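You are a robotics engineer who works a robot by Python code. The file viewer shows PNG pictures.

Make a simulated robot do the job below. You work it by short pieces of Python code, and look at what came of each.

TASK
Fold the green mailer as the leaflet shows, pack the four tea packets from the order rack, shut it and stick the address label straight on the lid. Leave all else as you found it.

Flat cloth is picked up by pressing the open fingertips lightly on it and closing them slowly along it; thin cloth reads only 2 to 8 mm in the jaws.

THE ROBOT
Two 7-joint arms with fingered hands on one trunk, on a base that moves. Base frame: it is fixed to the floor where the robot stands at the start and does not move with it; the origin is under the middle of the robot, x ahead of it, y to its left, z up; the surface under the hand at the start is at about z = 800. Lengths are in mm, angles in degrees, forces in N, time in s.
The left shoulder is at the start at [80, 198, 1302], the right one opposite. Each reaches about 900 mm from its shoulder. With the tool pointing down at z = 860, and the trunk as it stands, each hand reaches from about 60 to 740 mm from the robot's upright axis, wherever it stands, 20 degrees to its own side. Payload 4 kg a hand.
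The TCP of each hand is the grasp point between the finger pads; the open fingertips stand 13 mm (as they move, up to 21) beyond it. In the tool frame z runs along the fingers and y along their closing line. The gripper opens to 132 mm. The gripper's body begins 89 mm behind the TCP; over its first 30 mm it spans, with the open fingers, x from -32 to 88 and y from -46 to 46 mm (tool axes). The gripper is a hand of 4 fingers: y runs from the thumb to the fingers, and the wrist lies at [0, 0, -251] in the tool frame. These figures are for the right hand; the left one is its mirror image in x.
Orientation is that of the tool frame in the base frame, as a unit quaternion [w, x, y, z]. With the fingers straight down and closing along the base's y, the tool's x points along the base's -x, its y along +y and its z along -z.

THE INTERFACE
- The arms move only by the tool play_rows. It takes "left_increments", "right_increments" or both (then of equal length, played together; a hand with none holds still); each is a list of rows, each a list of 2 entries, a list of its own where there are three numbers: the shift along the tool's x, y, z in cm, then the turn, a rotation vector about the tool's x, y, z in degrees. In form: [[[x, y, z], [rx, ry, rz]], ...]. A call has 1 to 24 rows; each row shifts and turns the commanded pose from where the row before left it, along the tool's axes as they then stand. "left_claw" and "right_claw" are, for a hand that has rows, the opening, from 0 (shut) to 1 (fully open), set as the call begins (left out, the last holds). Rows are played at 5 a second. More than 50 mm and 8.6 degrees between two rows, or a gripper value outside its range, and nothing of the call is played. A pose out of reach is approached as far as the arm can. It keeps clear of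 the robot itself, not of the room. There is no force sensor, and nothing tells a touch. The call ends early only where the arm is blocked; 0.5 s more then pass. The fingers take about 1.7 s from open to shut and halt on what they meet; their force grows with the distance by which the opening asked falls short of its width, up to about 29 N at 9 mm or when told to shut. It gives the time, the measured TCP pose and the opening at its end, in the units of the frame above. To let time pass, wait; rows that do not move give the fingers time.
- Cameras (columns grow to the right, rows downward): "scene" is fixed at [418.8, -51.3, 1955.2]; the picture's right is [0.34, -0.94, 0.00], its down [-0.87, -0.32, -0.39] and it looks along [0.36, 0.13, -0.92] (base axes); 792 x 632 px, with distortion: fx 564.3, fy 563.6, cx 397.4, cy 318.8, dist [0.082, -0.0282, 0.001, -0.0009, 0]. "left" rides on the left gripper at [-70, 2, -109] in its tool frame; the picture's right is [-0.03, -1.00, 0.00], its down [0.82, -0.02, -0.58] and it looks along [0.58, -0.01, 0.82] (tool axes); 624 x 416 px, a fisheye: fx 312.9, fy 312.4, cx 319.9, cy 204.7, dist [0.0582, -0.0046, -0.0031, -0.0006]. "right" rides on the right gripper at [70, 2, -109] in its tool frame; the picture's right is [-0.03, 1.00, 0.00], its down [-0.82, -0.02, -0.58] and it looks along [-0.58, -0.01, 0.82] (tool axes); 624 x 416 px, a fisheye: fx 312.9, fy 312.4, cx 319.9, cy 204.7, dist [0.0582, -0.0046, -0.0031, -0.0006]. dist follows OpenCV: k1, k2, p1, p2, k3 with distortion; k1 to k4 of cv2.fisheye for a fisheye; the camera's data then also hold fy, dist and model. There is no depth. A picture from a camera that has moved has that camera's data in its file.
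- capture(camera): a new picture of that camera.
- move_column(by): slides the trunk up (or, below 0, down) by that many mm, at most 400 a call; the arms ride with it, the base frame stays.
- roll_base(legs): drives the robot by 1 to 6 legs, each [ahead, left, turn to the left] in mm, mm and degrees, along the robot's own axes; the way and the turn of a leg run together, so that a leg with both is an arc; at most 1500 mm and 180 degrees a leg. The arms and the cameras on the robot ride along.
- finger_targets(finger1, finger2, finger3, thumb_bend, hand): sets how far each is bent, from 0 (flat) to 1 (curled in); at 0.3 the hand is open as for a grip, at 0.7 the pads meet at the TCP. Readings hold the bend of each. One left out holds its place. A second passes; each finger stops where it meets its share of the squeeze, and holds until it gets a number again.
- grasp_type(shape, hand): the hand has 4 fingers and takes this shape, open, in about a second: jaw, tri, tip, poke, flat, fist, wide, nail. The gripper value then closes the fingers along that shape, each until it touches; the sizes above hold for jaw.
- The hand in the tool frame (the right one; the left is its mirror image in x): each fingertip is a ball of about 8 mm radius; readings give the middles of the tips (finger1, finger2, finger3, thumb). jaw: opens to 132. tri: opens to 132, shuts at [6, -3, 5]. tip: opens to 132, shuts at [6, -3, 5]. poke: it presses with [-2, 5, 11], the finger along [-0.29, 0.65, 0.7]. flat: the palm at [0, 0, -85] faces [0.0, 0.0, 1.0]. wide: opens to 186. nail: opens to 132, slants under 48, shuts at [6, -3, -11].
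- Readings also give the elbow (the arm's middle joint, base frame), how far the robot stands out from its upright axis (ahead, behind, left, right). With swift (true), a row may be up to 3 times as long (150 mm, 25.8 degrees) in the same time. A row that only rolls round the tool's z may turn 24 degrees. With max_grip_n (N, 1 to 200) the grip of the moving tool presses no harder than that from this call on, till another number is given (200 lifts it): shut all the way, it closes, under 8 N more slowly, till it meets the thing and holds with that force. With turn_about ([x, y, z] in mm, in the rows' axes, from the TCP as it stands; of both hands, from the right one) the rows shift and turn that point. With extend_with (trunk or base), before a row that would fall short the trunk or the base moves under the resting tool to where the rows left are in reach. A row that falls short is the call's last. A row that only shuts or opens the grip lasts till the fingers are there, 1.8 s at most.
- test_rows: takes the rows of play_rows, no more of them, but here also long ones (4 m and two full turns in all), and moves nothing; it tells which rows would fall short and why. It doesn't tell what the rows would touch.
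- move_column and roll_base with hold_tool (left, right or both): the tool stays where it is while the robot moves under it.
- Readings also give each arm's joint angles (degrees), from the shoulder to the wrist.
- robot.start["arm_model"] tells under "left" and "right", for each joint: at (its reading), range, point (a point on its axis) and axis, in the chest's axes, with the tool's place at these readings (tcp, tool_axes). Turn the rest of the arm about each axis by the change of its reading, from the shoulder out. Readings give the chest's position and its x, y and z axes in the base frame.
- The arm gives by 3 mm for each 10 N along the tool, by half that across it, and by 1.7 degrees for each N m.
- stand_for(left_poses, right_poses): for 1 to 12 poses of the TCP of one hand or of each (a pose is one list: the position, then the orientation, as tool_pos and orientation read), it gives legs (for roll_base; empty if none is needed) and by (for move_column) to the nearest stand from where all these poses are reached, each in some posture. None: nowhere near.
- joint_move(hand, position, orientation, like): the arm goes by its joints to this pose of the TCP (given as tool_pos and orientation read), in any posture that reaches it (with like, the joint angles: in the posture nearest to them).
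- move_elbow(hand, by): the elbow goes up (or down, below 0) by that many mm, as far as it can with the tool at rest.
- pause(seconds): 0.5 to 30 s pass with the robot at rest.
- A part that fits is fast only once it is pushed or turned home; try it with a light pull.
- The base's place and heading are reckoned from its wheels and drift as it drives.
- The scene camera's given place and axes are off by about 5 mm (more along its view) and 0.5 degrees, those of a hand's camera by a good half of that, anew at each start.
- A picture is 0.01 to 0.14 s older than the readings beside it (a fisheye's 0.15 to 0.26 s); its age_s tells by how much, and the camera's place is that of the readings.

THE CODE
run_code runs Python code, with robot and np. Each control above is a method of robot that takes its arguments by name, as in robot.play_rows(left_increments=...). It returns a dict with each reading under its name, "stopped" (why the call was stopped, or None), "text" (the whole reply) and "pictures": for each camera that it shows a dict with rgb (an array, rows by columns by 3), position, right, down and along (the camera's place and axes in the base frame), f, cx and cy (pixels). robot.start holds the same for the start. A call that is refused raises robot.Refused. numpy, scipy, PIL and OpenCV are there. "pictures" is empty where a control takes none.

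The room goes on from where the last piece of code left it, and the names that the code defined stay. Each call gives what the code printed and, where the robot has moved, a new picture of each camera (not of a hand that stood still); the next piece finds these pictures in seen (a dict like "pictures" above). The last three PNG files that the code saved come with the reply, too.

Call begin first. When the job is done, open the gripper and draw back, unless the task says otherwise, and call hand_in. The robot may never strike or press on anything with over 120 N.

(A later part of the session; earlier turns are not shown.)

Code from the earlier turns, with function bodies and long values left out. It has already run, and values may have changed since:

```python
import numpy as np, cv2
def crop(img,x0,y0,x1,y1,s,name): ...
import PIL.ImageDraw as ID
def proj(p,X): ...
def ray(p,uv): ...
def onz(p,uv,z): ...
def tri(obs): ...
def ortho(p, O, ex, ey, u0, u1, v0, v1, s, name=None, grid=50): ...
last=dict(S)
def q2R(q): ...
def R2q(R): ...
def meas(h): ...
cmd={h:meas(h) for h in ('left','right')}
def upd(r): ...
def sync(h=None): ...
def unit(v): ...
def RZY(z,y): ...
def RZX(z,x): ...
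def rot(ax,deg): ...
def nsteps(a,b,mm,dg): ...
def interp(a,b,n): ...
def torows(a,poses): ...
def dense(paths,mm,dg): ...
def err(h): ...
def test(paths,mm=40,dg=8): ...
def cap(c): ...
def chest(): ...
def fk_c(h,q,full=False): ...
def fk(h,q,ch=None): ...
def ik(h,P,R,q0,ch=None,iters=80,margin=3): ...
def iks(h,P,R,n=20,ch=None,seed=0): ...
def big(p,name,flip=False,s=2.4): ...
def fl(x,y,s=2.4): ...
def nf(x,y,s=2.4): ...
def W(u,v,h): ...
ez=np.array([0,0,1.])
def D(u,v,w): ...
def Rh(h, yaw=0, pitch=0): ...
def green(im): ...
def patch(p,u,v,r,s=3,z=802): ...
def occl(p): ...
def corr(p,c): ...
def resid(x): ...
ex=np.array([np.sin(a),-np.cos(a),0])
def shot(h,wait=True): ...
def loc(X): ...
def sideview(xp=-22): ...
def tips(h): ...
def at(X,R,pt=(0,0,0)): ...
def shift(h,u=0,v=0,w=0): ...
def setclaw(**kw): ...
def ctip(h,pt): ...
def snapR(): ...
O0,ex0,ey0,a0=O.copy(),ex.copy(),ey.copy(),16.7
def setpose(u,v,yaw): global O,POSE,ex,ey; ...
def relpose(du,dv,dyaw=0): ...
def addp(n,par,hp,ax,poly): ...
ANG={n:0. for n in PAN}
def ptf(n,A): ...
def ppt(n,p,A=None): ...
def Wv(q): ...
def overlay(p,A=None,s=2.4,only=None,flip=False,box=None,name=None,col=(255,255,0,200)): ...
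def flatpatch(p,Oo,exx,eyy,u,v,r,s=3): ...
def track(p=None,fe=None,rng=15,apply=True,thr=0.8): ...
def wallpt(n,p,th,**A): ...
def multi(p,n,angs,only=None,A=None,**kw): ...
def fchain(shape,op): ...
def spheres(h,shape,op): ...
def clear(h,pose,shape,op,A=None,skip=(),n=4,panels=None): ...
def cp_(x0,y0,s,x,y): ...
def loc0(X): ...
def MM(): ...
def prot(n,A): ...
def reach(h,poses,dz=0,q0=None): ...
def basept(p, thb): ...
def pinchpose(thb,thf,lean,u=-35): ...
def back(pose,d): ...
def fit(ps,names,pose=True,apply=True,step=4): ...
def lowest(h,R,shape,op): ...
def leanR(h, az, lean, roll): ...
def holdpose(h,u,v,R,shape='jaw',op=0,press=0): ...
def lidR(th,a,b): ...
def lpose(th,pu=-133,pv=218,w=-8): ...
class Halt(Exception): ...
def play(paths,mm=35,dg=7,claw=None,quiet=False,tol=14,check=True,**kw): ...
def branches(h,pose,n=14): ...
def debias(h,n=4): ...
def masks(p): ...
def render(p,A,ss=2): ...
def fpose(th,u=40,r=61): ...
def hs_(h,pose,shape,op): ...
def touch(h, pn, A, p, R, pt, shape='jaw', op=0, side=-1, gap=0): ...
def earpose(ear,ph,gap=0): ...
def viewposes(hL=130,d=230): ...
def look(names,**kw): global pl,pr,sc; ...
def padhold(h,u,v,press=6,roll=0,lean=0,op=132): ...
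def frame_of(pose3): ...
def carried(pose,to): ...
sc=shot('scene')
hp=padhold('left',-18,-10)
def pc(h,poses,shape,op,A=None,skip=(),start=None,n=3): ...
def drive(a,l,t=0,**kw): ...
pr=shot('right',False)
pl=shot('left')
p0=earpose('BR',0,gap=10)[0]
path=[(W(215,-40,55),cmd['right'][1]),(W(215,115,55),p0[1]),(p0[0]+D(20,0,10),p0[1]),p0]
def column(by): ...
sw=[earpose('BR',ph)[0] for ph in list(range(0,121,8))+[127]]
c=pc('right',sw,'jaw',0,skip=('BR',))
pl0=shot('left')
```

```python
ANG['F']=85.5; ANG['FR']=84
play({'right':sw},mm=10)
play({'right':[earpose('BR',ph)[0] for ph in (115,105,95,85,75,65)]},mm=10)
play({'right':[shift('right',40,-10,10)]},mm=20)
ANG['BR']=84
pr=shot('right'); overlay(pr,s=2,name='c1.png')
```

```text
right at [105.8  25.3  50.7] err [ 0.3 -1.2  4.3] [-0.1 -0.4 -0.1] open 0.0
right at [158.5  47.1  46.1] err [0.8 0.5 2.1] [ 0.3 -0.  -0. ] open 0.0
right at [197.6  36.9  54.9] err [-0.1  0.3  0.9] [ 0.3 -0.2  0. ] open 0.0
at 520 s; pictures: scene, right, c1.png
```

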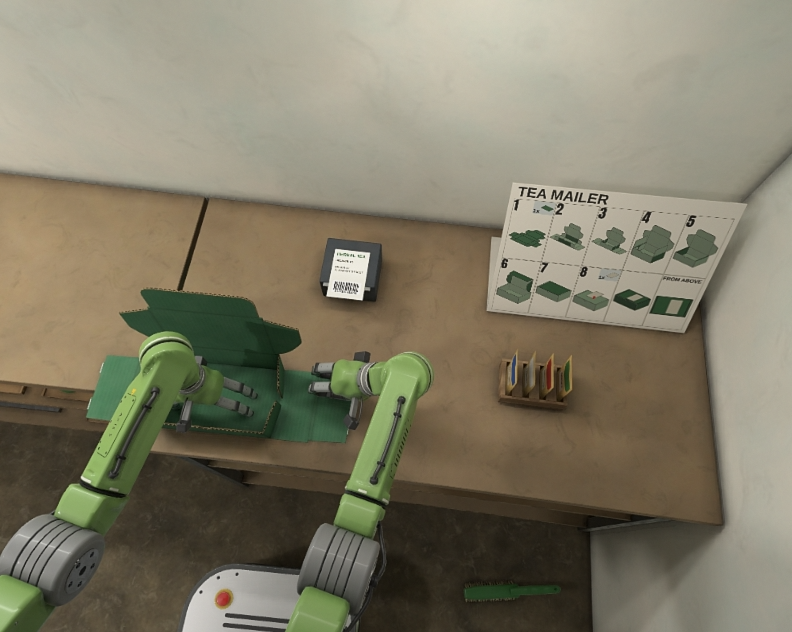

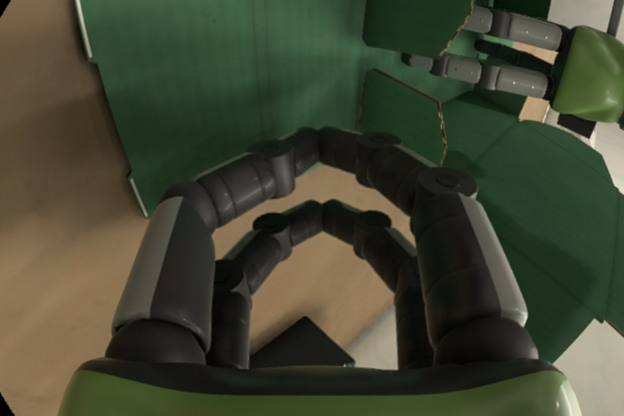

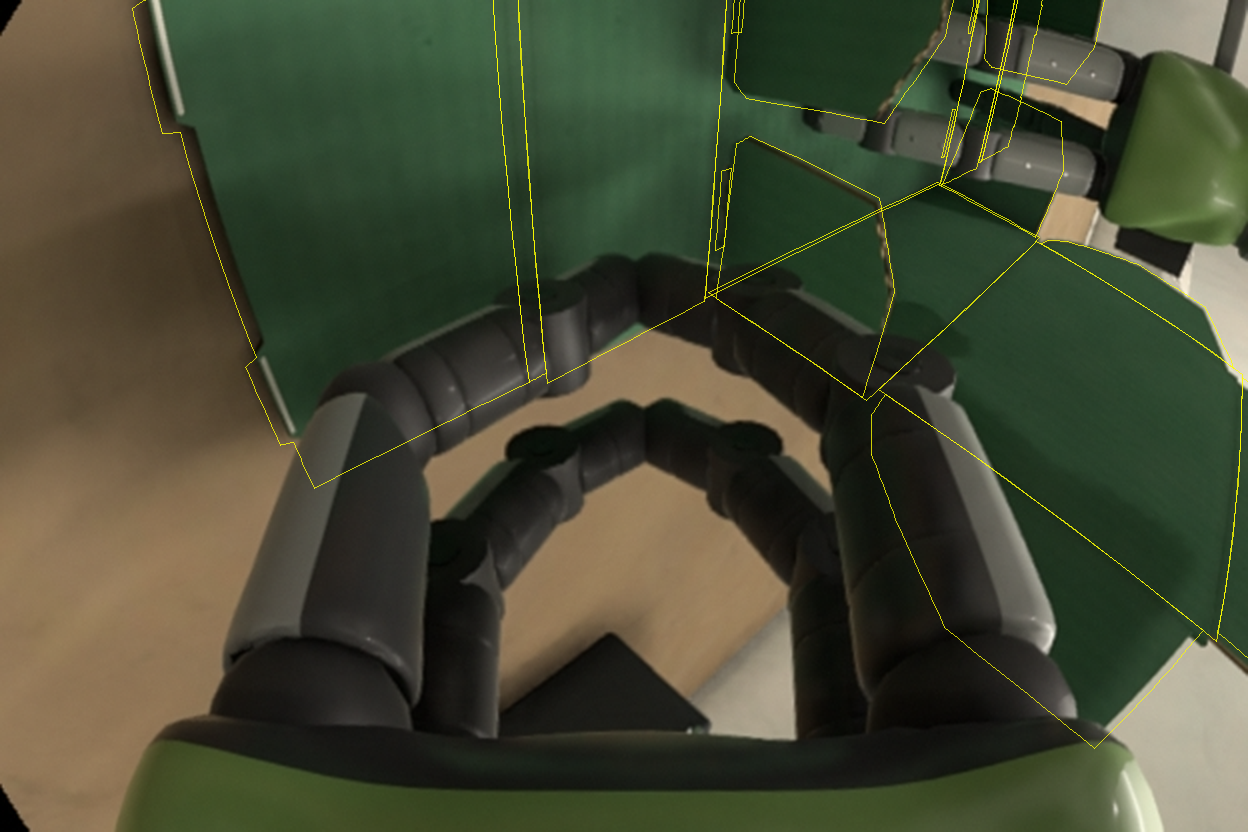

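```python
for op in (0,10,20,33,50,70,90,110,132): print(op,np.round(fchain('jaw',op),1).tolist())
pathR=[shift('right',40,-30,40),viewposes()['right'][0]]
print(pc('right',pathR,'jaw',0))
play({'right':pathR})
play({'left':[back(hp,25)]},mm=10)
play({'left':[back(hp,125)]})
setclaw(right=1,left=0.25); upd(robot.pause(seconds=1))
pp=at(Wv(ppt('F',(0,-109.5,1))),rot(ex,5)@Rh('left',-90),(0,0,5))
pathL=[back(pp,90),back(pp,50),pp]
print(pc('left',pathL,'jaw',33))
play({'left':pathL[:1]})
look(['F','B','lid','FR','BR'])
```

```text
0 [[37.0, -37.0], [22.0, -6.0], [6.0, 5.0]]
10 [[41.1, -38.3], [27.4, -6.5], [11.4, 5.0]]
20 [[45.2, -39.6], [32.8, -7.0], [16.8, 5.0]]
33 [[50.5, -41.2], [39.8, -7.7], [23.8, 5.0]]
50 [[55.0, -43.2], [47.5, -9.2], [32.7, 5.0]]
70 [[58.2, -45.1], [55.1, -11.2], [43.0, 5.0]]
90 [[59.1, -45.4], [60.5, -12.1], [53.0, 5.0]]
110 [[60.0, -45.7], [66.0, -13.0], [63.0, 5.0]]
132 [[61.0, -46.0], [72.0, -14.0], [74.0, 5.0]]
([(37.1, 'thb-IR', 0), (39.1, 'thb-table', 0), (41.1, 'thc-table', 0)], 29)
right at [230.3   0.6 130.4] err [0.3 0.7 0.4] [ 0.2 -0.3  0.1] open 0.0
left at [-16.4 -10.4  34.9] err [ 1.6 -0.4  0.9] [-0.1 -0.1 -0.1] open 132.0
left at [-16.6 -10.9 135.4] err [ 1.3 -0.8  1.4] [-0.1 -0.1 -0.1] open 132.0
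([(14.5, 'f3tip-F', 28), (14.5, 'thtip-F', 28), (14.8, 'f1tip-F', 31)], 32)
left at [  1.1 -85.1 133.8] err [ 1.1 -2.3  0.3] [-0.3 -0.1 -0.3] open 33.1
fit {'F': (87.6, 0.8), 'B': (76.1, 0.1), 'lid': (8.8, 0.1), 'FR': (81.4, 20.6), 'BR': (88.6, 2.9), 'u': (11.6, 0.3), 'v': (-66.6, 0.2), 'yaw': (-2.6, 0.1)}
at 533 s; pictures: scene, right, left, a.png, b.png
```

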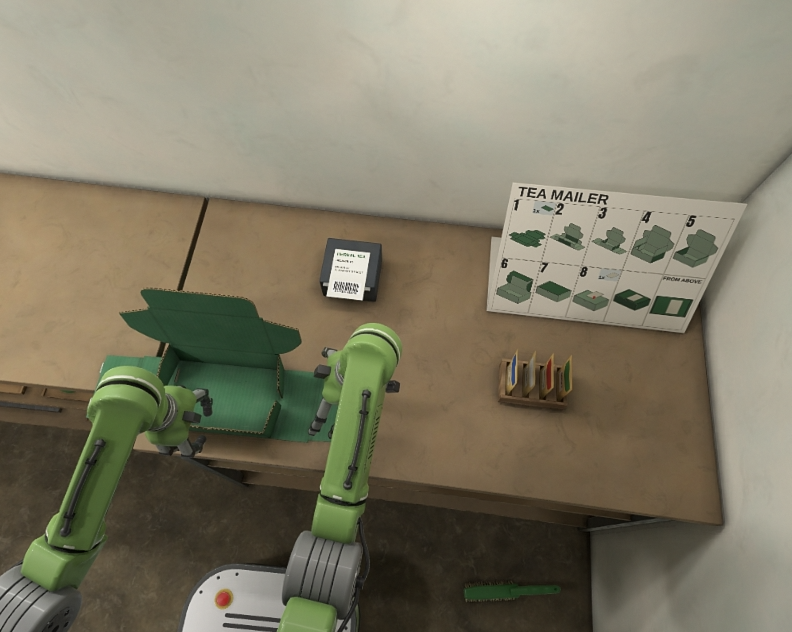

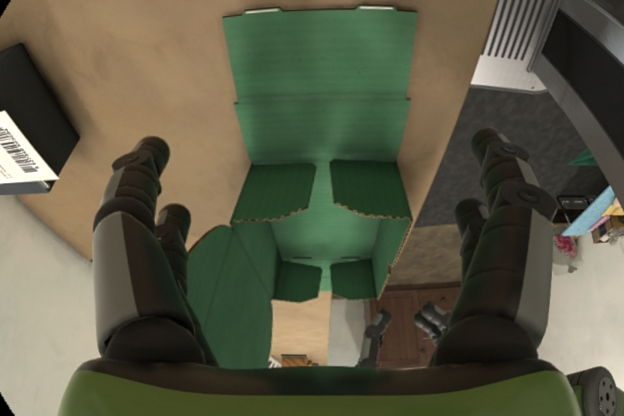

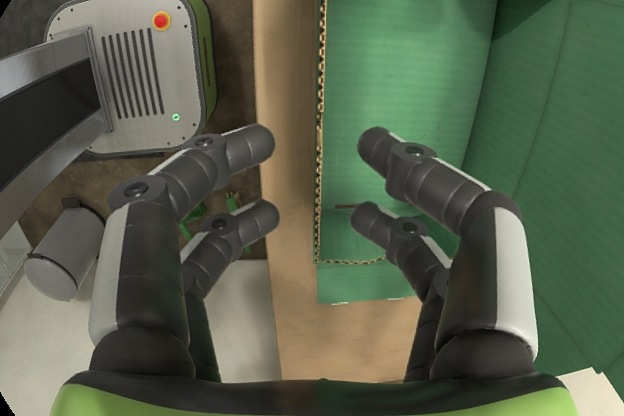

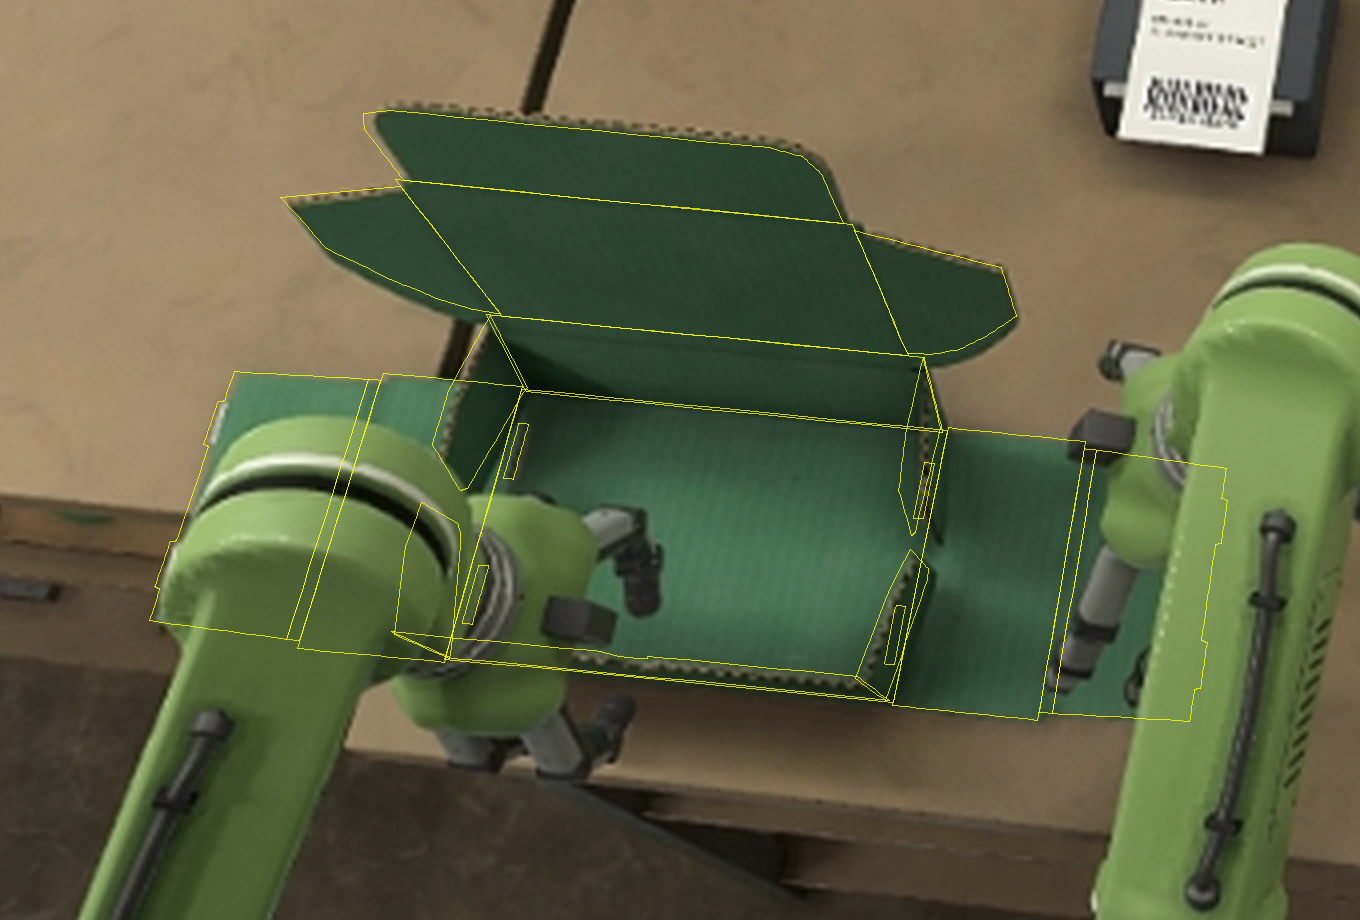

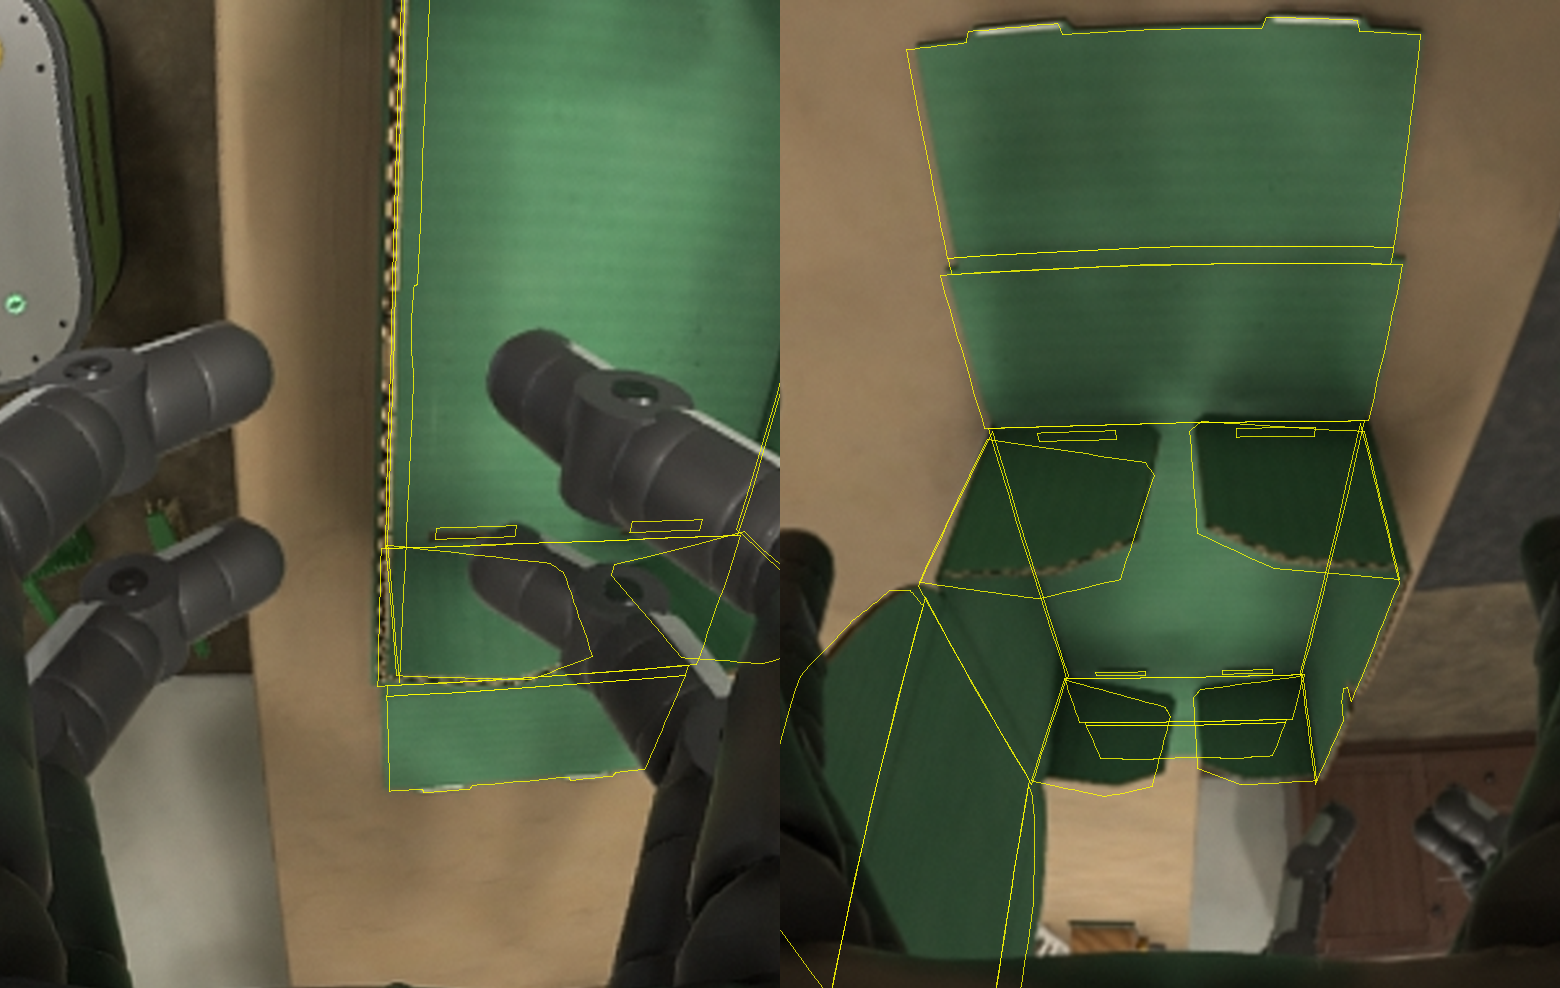

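```python
ANG.update(F=85,B=82.5,lid=0,FR=83,BR=83); setpose(13,-67,-2.7)
fit([sc,pr,pl],['B'])
pp=at(Wv(ppt('F',(0,-109.5,1))),rot(ex,5)@Rh('left',-90),(0,0,5))
play({'left':[back(pp,50),pp]},mm=20)
setclaw(left=0); upd(robot.pause(seconds=0.7)); print(last['left_opening'],err('left'))
to=[14,-143,-5.5]
tgt=carried(pp,to)
print(test({'left':[tgt]}))
play({'left':[tgt]},mm=8,dg=1)
setpose(*to)
print(last['left_joint angles'])
setclaw(left=0.25); upd(robot.pause(seconds=0.6))
play({'left':[back(cmd['left'],90)]},mm=20)
sc=shot('scene'); overlay(sc,s=4,box=(60,270,400,500),name='c1.png')
```

```text
fit {'B': (82.6, 0.1), 'u': (12.1, 0.3), 'v': (-65.5, 0.2), 'yaw': (-2.9, 0.1)}
left at [  0.1 -75.6  44.5] err [ 0.1 -0.3  0.7] [-0.2 -0.2 -0.4] open 32.9
0.2 (array([-0.5, -0.4,  0.8]), array([-0.2, -0.2, -0.4]))
every row is in reach
left fingertips at the last pose, as now bent (base frame): [[435.0, 371.0, 839.0], [443.0, 336.0, 840.0], [455.0, 338.0, 841.0], [447.0, 373.0, 841.0]]
left at [   2.7 -154.4   45. ] err [ 0.4 -1.8  1.2] [-0.   0.1 -0.2] open 0.2
[-24.2, -33.9, 59.3, 85.5, 47.6, -134.0, -110.1]
left at [ -1.4 -84.2 135.4] err [-1.4 -1.   1.9] [-0.2 -0.1 -0.2] open 31.7
at 544 s; pictures: scene, left, c1.png
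```

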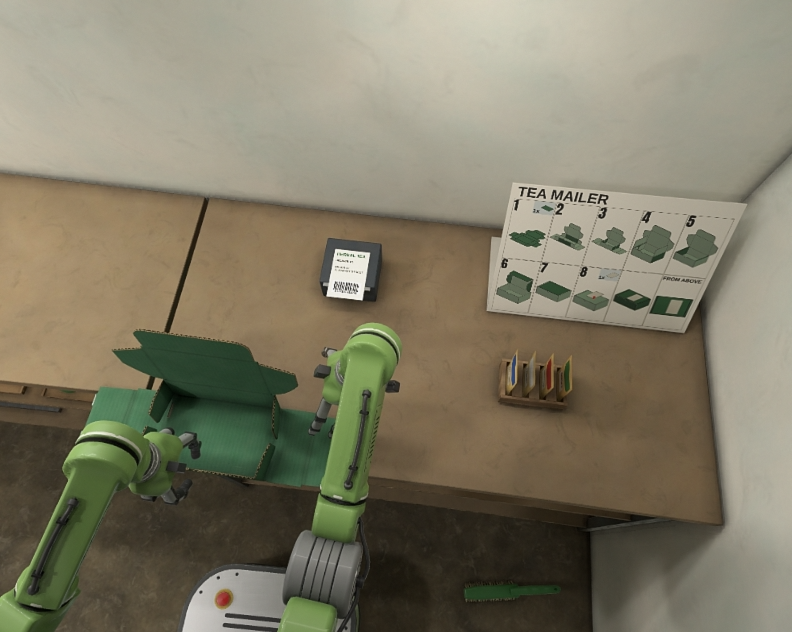

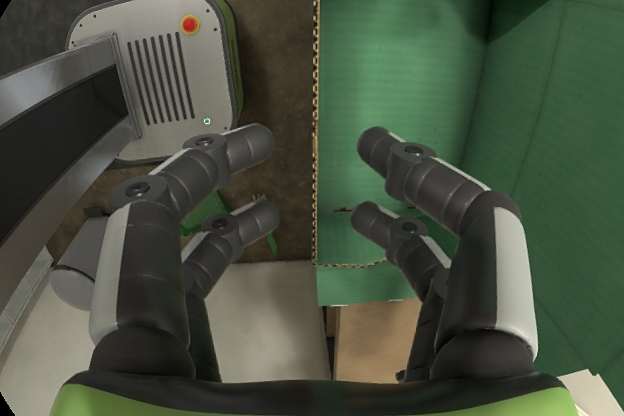

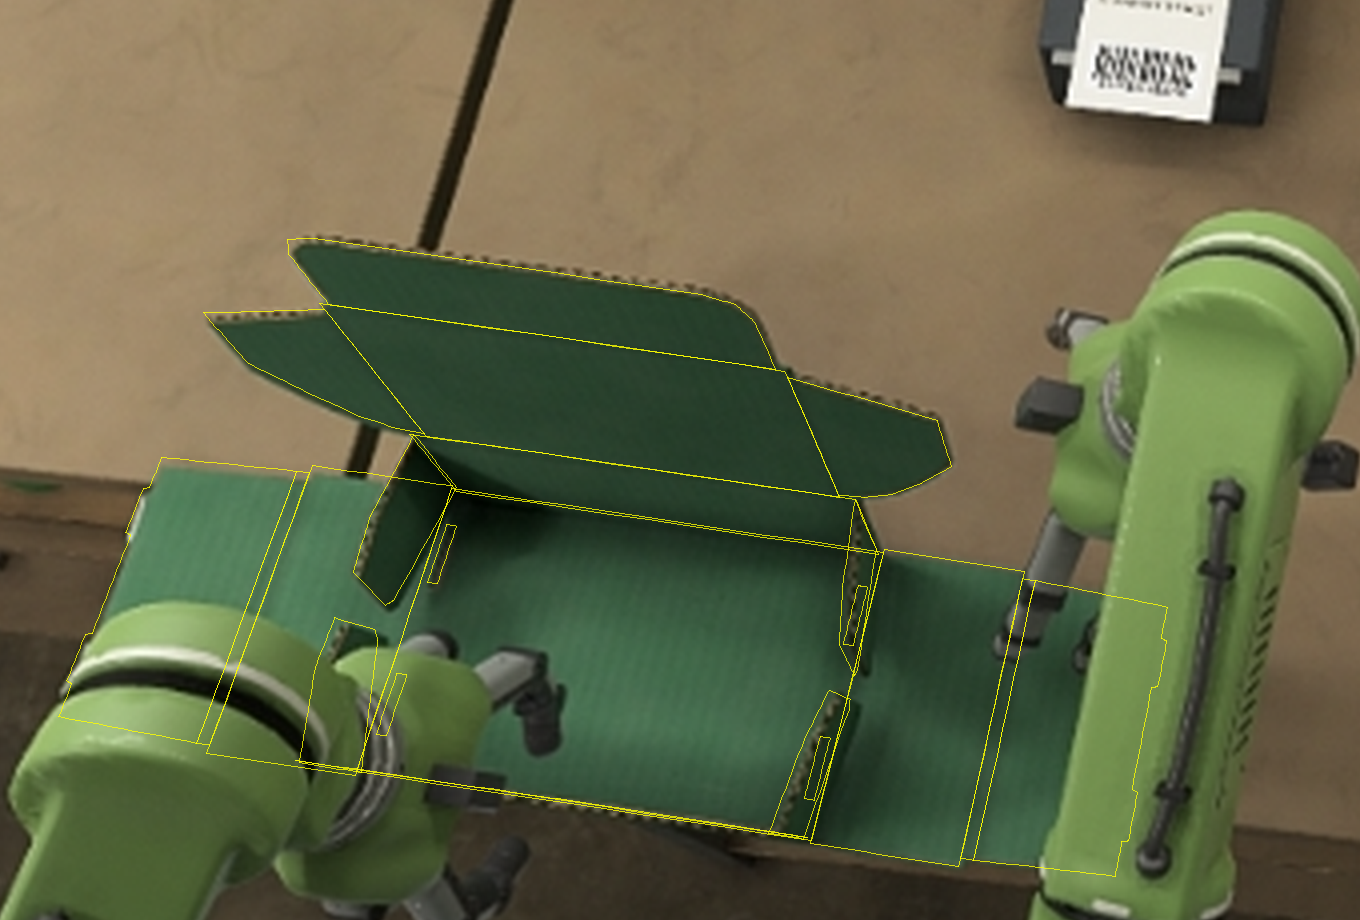

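```python
drive(-75,0)
vp=viewposes()
pathL=[(W(-150,-90,140),leanR('left',180,15,-90)),vp['left'][0]]
print(pc('left',pathL,'jaw',132),pc('right',vp['right'],'jaw',132))
play({'left':pathL,'right':[vp['right'][0]]*2},claw={'left':1})
debias('left'); debias('right')
play(vp)
look(['B'])
```

```text
base [4.3, 169.4, 14.4] chest [18.5, 174.0, 1300.4]
([(35.6, 'f3tip-WL', 23), (38.1, 'f3c-WL', 23), (42.1, 'f3b-WL', 23)], 26) ([(40.3, 'f3tip-WR', 0), (42.7, 'f3c-WR', 0), (46.7, 'f3b-WR', 0)], 1)
left at [-231.     0.8  131.2] err [-1.   0.8  1.2] [-0.1  0.  -0.2] open 130.4
right at [228.7  -0.6 130.1] err [-1.3 -0.6  0.1] [ 0.2 -0.1 -0.1] open 131.7
debias left [ 1.6 -0.5  0.1] [0.1 0.7 0.4]
debias right [1.2 0.3 0.5] [0.6 0.6 0.3]
left at [-229.4   -0.7  130.7] err [ 0.6 -0.7  0.7] [-0.4 -0.2  0.3] open 130.4
right at [229.3  -1.  130.1] err [-0.7 -1.   0.1] [-0.1  0.3 -0.1] open 131.7
fit {'B': (82.9, 0.1), 'u': (16.3, 0.2), 'v': (-144.3, 0.2), 'yaw': (-4.9, 0.1)}
at 555 s; pictures: scene, right, left, a.png, b.png
```

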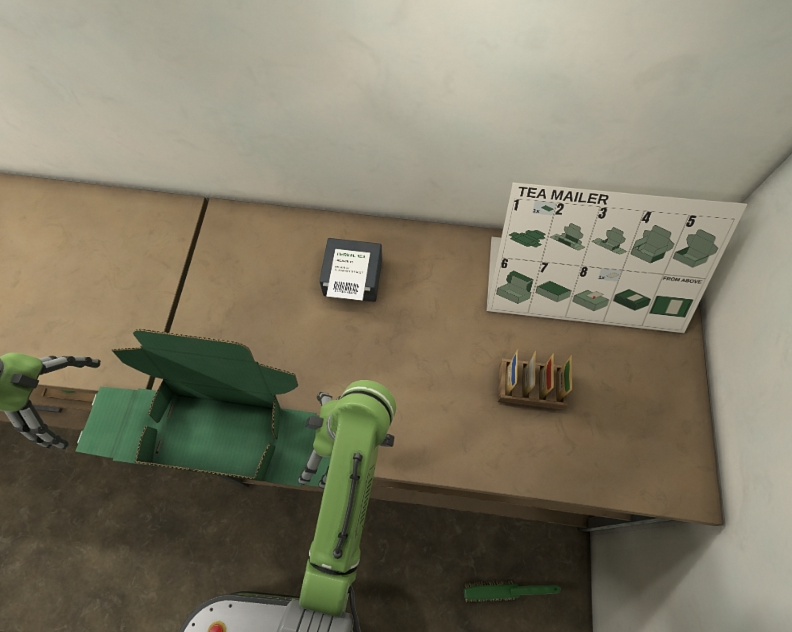

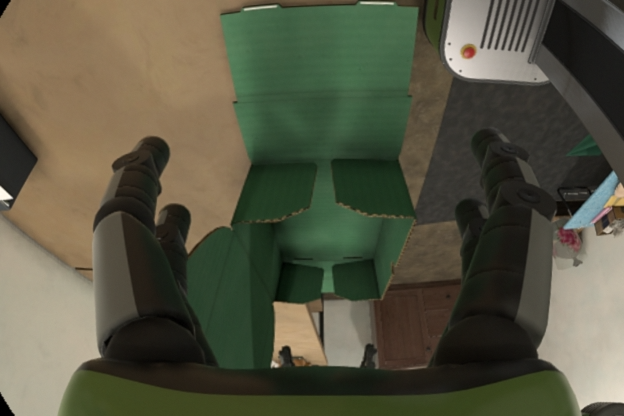

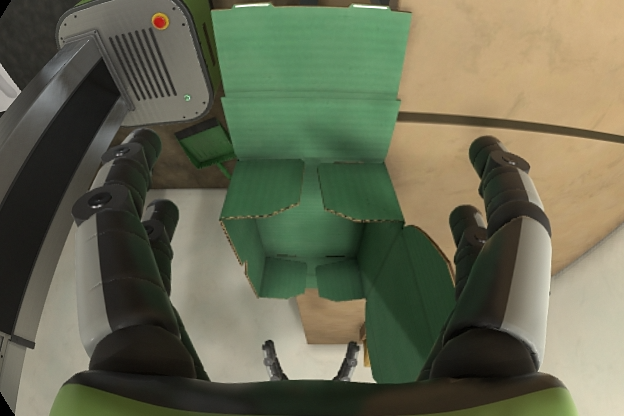

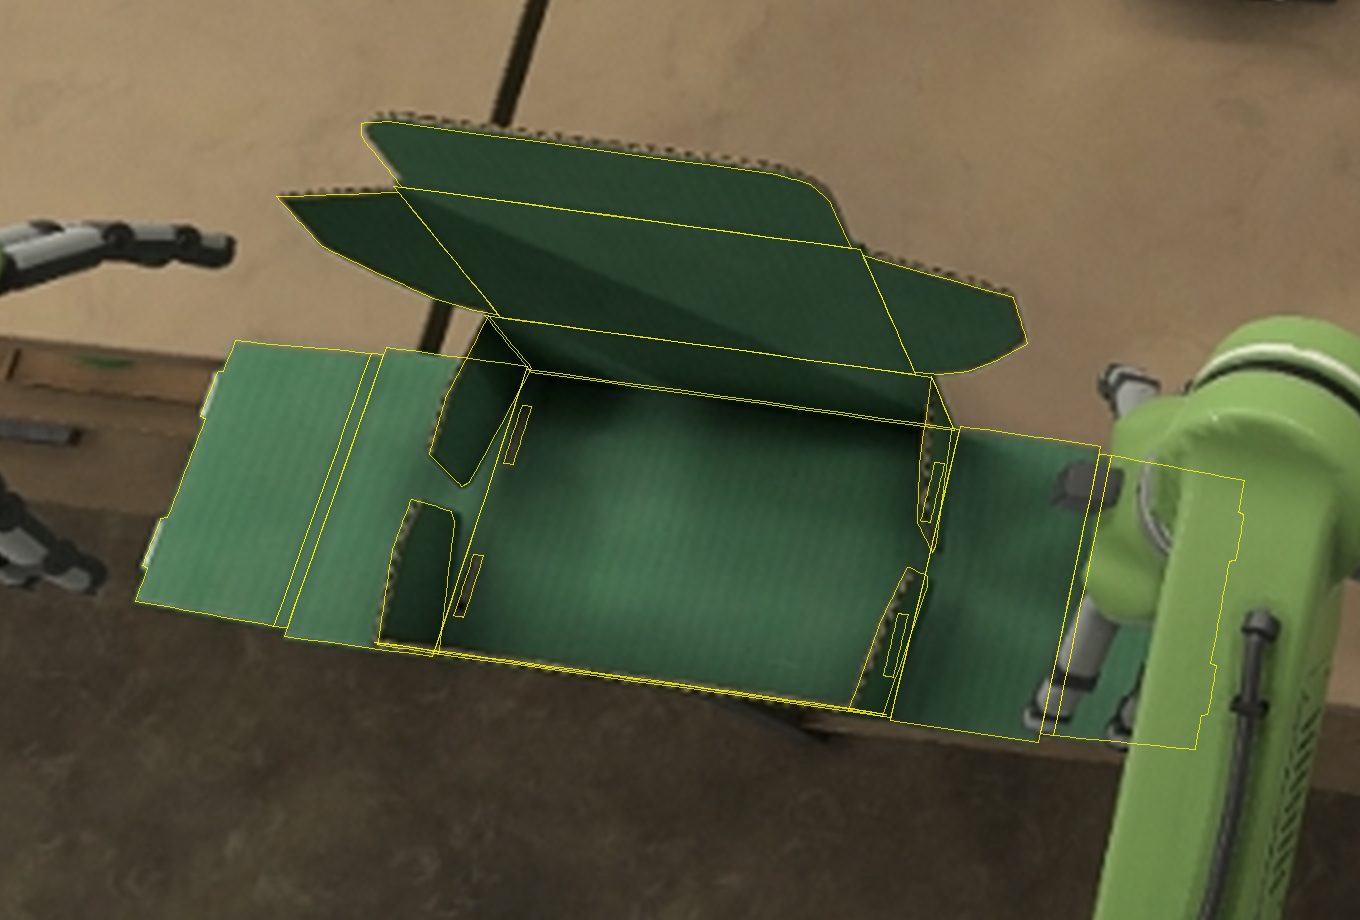

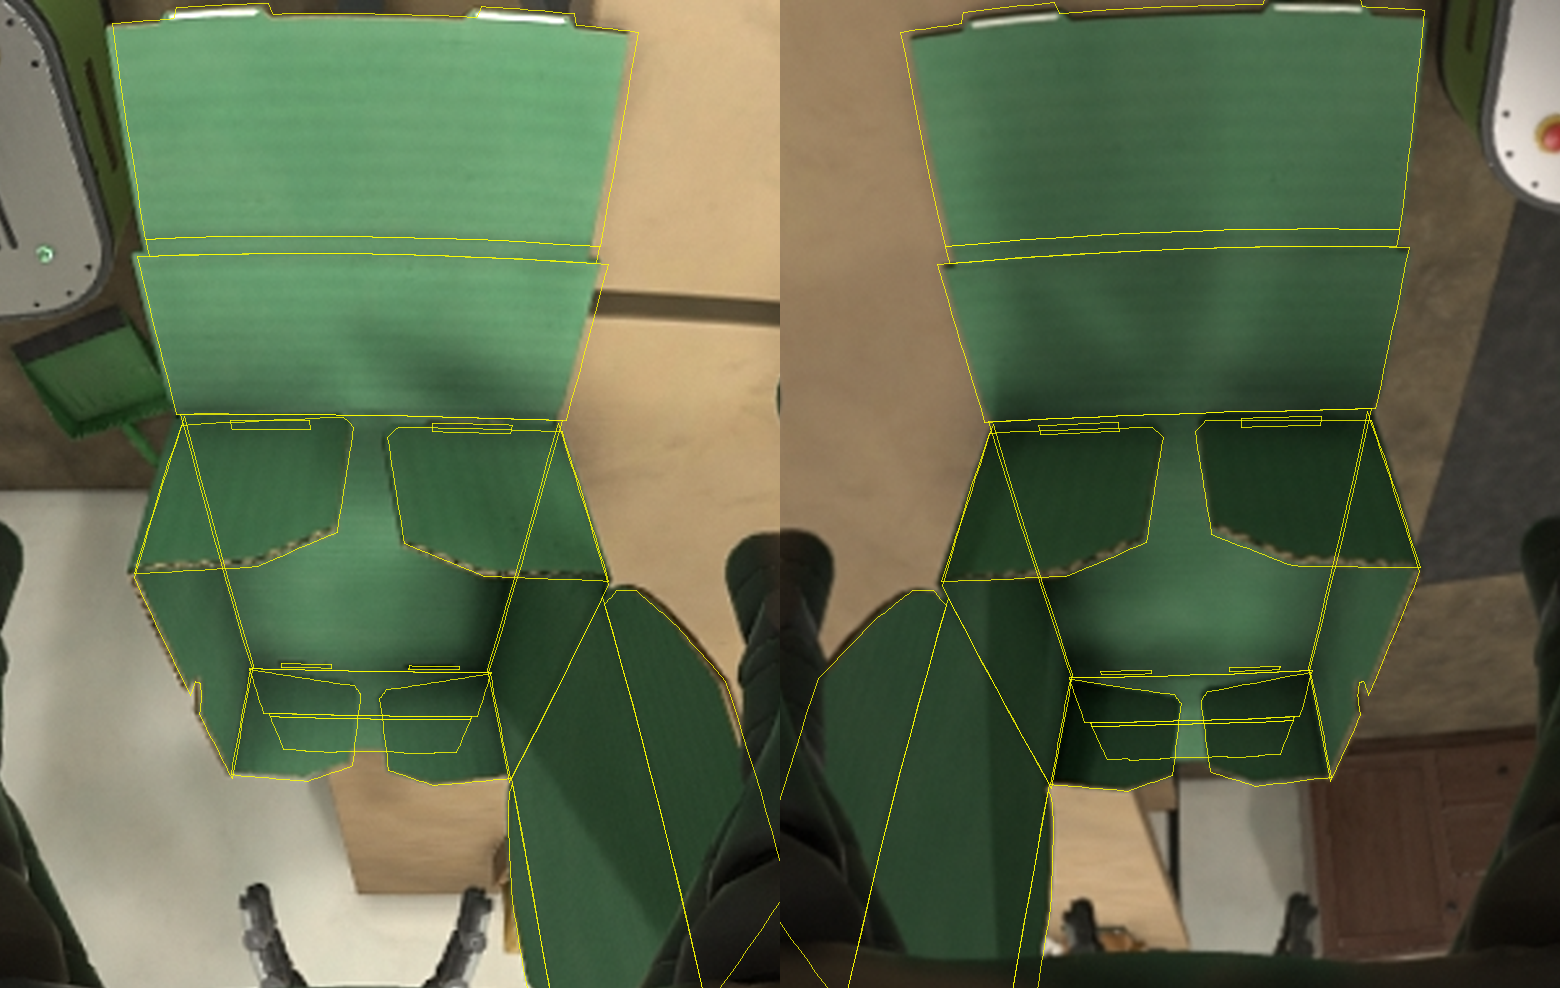

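```python
def W0(u,v,w=0): return O0+u*ex0+v*ey0+w*ez
im=overlay(pr,s=3); d=ID.Draw(im)
L=np.array([W0(u,-185-0.065*u) for u in np.linspace(100,420,30)]); d.line([tuple(x) for x in (proj(pr,L)+.5)*3-.5],fill=(255,0,0),width=1)
im.crop((500,0,1500,600)).save('c1.png')
print([loc(W0(u,-185-0.065*u)) for u in (-100,0,130,260,300)])
def HN(s): return 'right' if s>0 else 'left'
def sideR(s,lam): return leanR(HN(s),0 if s>0 else 180,lam,0)
def side1(s,th,v,op=70,lam=48,r=128,gap=0):
    a=np.radians(th); n=9+gap
    return at(W(s*(112.5+r*np.cos(a)+n*np.sin(a)),v,1+r*np.sin(a)-n*np.cos(a)),sideR(s,lam),(0,-(op/2+8),5))
def hold2(s,press=7,u=60,v=3):
    # holder for work on side s: the other hand, y along v
    h=HN(-s); return at(W(-s*u,v,10-press),Rh(h,-90 if h=='left' else 90),(0,0,5))
hp=hold2(1)
for dd in (120,60,0): print(clear('left',back(hp,dd),'jaw',50,skip=('base','table')))
V1=-66
for th,r,g in ((0,175,6),(0,130,6),(10,130,0),(30,128,0),(60,128,0),(90,128,0)):
    print(th,r,clear('right',side1(1,th,V1,r=r,gap=g),'jaw',70,A={'OR':th}))
```

```text
[array([-112.9,  -44.1,    0. ]), array([-12.8, -41.9,   0. ]), array([117.5, -39.2,   0. ]), array([247.7, -36.4,   0. ]), array([287.8, -35.6,   0. ])]
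[(23.5, 'f3a-lid'), (23.5, 'tha-lid'), (25.3, 'f3b-lid'), (25.3, 'thb-lid')]
[(16.1, 'f3a-lid'), (16.1, 'tha-lid'), (17.9, 'f3b-lid'), (17.9, 'thb-lid')]
[(8.6, 'f3a-B'), (8.6, 'tha-B'), (10.4, 'f3b-B'), (10.4, 'thb-B')]
0 175 [(3.9, 'f3b-table'), (4.5, 'f3tip-table'), (4.6, 'f3c-table'), (5.8, 'f3a-table')]
0 130 [(-0.1, 'f3b-IR'), (2.9, 'f3b-table'), (3.5, 'f3tip-table'), (3.6, 'f3c-table')]
10 130 [(-0.5, 'f3b-IR'), (-0.0, 'f3tip-IR'), (0.6, 'f3c-IR'), (10.7, 'f3tip-table')]
30 128 [(-0.0, 'f3tip-IR'), (2.8, 'f3c-IR'), (6.8, 'f3b-IR'), (10.9, 'thtip-IR')]
60 128 [(0.0, 'f3tip-IR'), (5.5, 'f3c-IR'), (10.9, 'thtip-IR'), (13.9, 'thc-IR')]
90 128 [(0.0, 'f3tip-IR'), (6.7, 'f3c-IR'), (10.9, 'thtip-IR'), (14.6, 'thc-IR')]
at 555 s; pictures: c1.png
```

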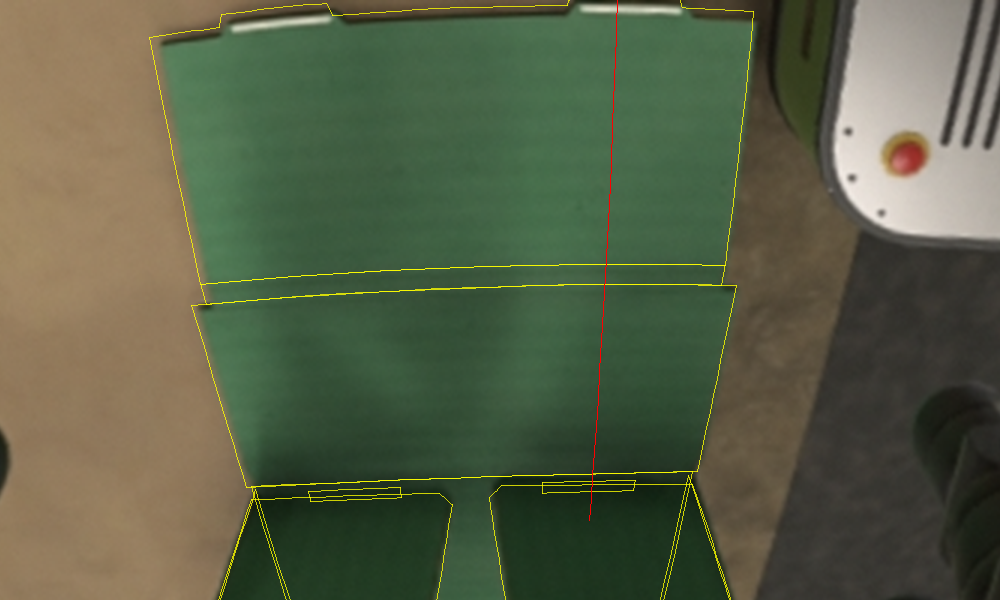

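```python
V1=-72
pathL=[(W(-130,-20,150),leanR('left',180,10,-90)),back(hp,130),back(hp,25)]
setclaw(left=50/132,right=70/132); upd(robot.pause(seconds=1))
print(pc('left',pathL,'jaw',50))
play({'left':pathL})
play({'left':[hp]},mm=6)
pre=side1(1,0,V1,r=185,gap=-60)
pathR=[(W(290,-30,130),leanR('right',0,35,45)),pre]
print(pc('right',pathR,'jaw',70))
play({'right':pathR})
print(last['right_joint angles'])
def edgeview(p,name,s=2.4,box=None):
    im=overlay(p,s=s); d=ID.Draw(im)
    L=np.array([W0(u,-185-0.065*u) for u in np.linspace(-100,420,40)]); d.line([tuple(x) for x in (proj(p,L)+.5)*s-.5],fill=(255,0,0),width=1)
    if box: im=im.crop([int(b*s) for b in box])
    im.save(name)
pr=shot('right'); edgeview(pr,'c1.png')
```

```text
([(11.7, 'f3a-lid', 24), (11.7, 'tha-lid', 24), (11.8, 'f3a-B', 24)], 25)
left at [-61.2   3.8  32.7] err [-1.3  0.8 -0.3] [-0.1 -0.1  0.2] open 50.1
left at [-60.9   3.9  16.7] err [-0.9  0.9  8.7] [ 0.  -0.2  0. ] open 51.3
([(47.3, 'f3tip-table', 23), (47.9, 'f3c-table', 23), (48.1, 'f3b-table', 23)], 24)
right at [270.8 -73.   87.6] err [-1.6 -1.   0.3] [-0.2 -0.2 -0. ] open 70.2
[28.1, -20.4, 81.9, 28.5, 97.7, -138.4, -55.5]
at 567 s; pictures: scene, right, left, c1.png
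```

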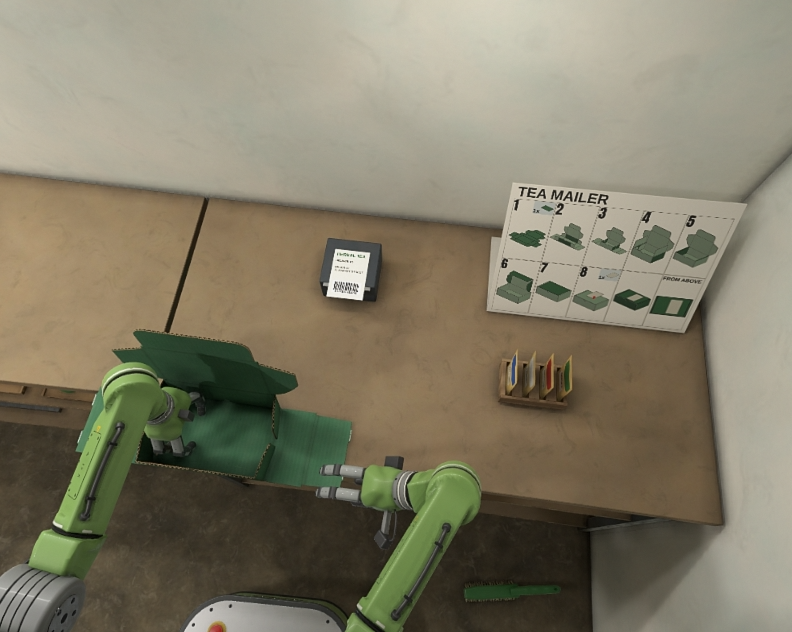

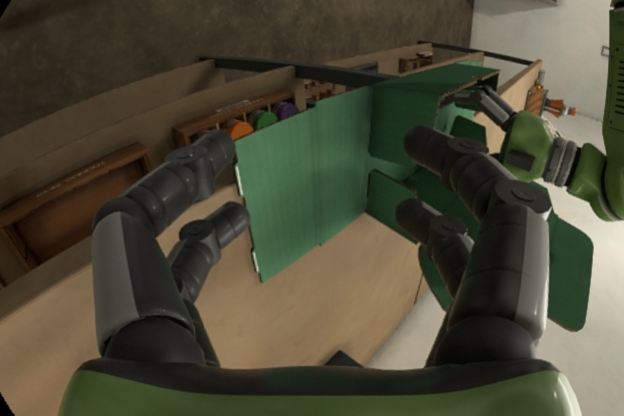

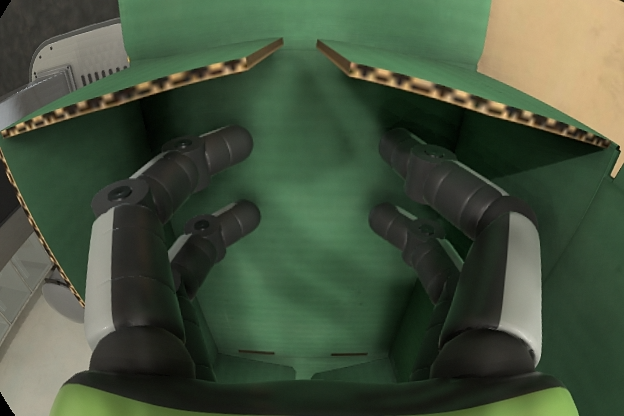

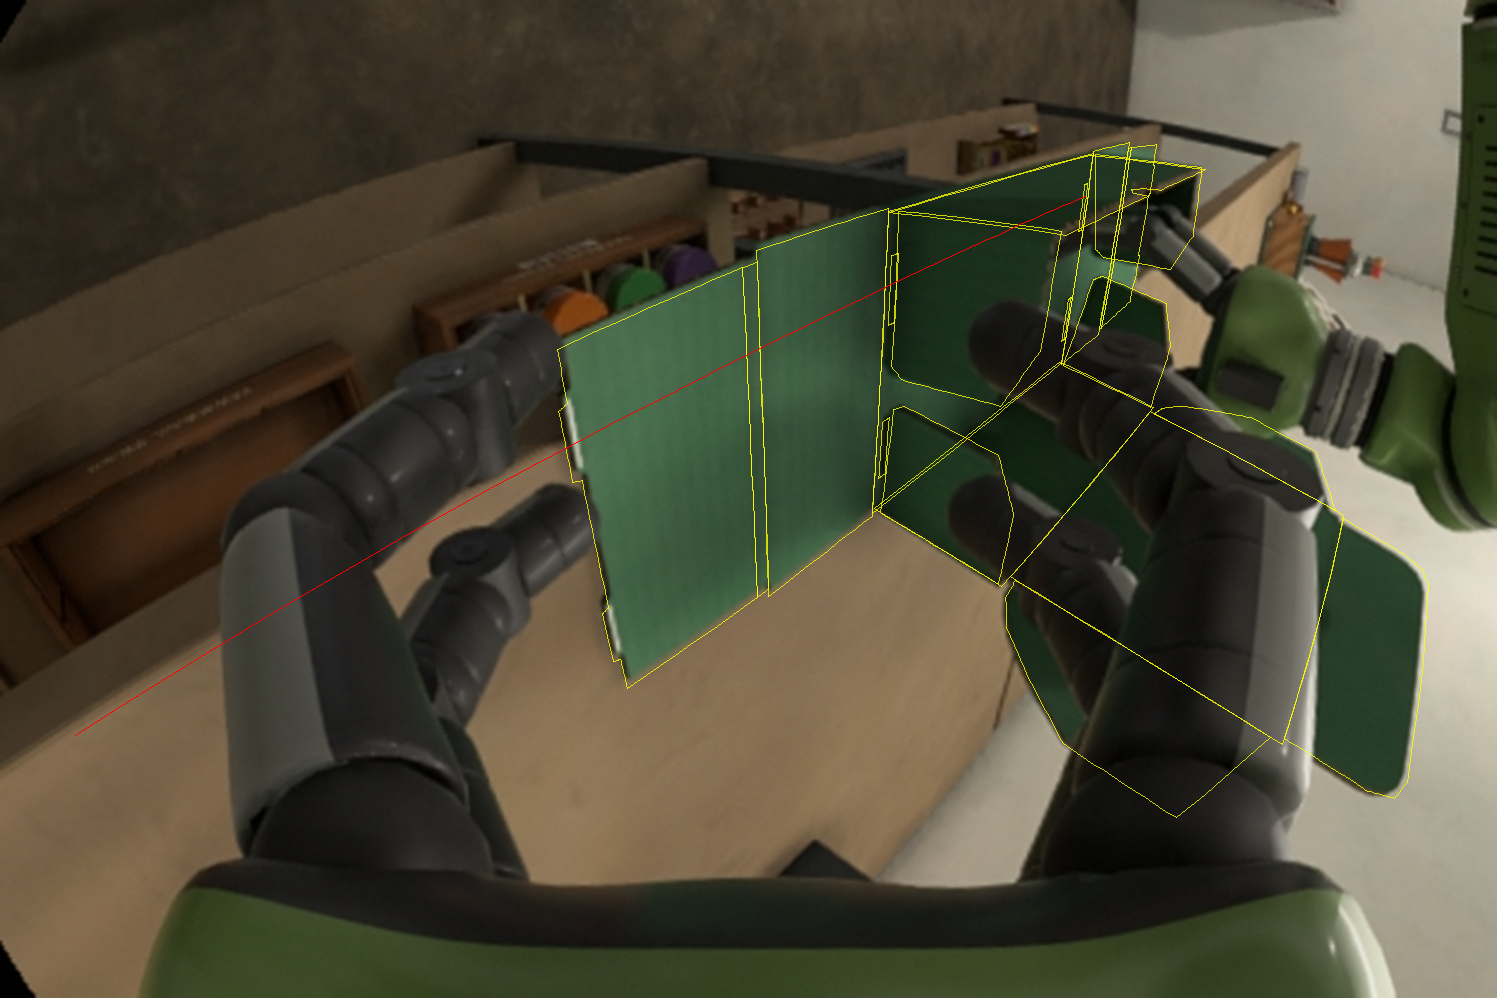

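```python
path=[side1(1,0,V1,r=180,gap=11),side1(1,0,V1,r=133,gap=11)]
print(pc('right',path,'jaw',70))
play({'right':path[:1]},mm=15)
play({'right':path[1:]},mm=10)
play({'right':[side1(1,th,V1,r=131) for th in (0,8,16,24,30)]},mm=10)
ANG['OR']=30
pr=shot('right'); edgeview(pr,'c1.png')
```

```text
([(6.5, 'f3b-IR', 9), (8.9, 'f3a-table', 9), (9.0, 'f3b-table', 9)], 10)
right at [266.8 -71.7  15.4] err [-0.6  0.3 -0.9] [0. 0. 0.] open 70.2
right at [219.6 -74.5  15.8] err [-0.8 -2.5 -0.5] [-0.2  0.1  0.2] open 70.2
right at [205.8 -72.7  92.4] err [ 0.4 -0.7 -1.6] [-0.2 -0.   0.1] open 70.3
at 573 s; pictures: scene, right, c1.png
```

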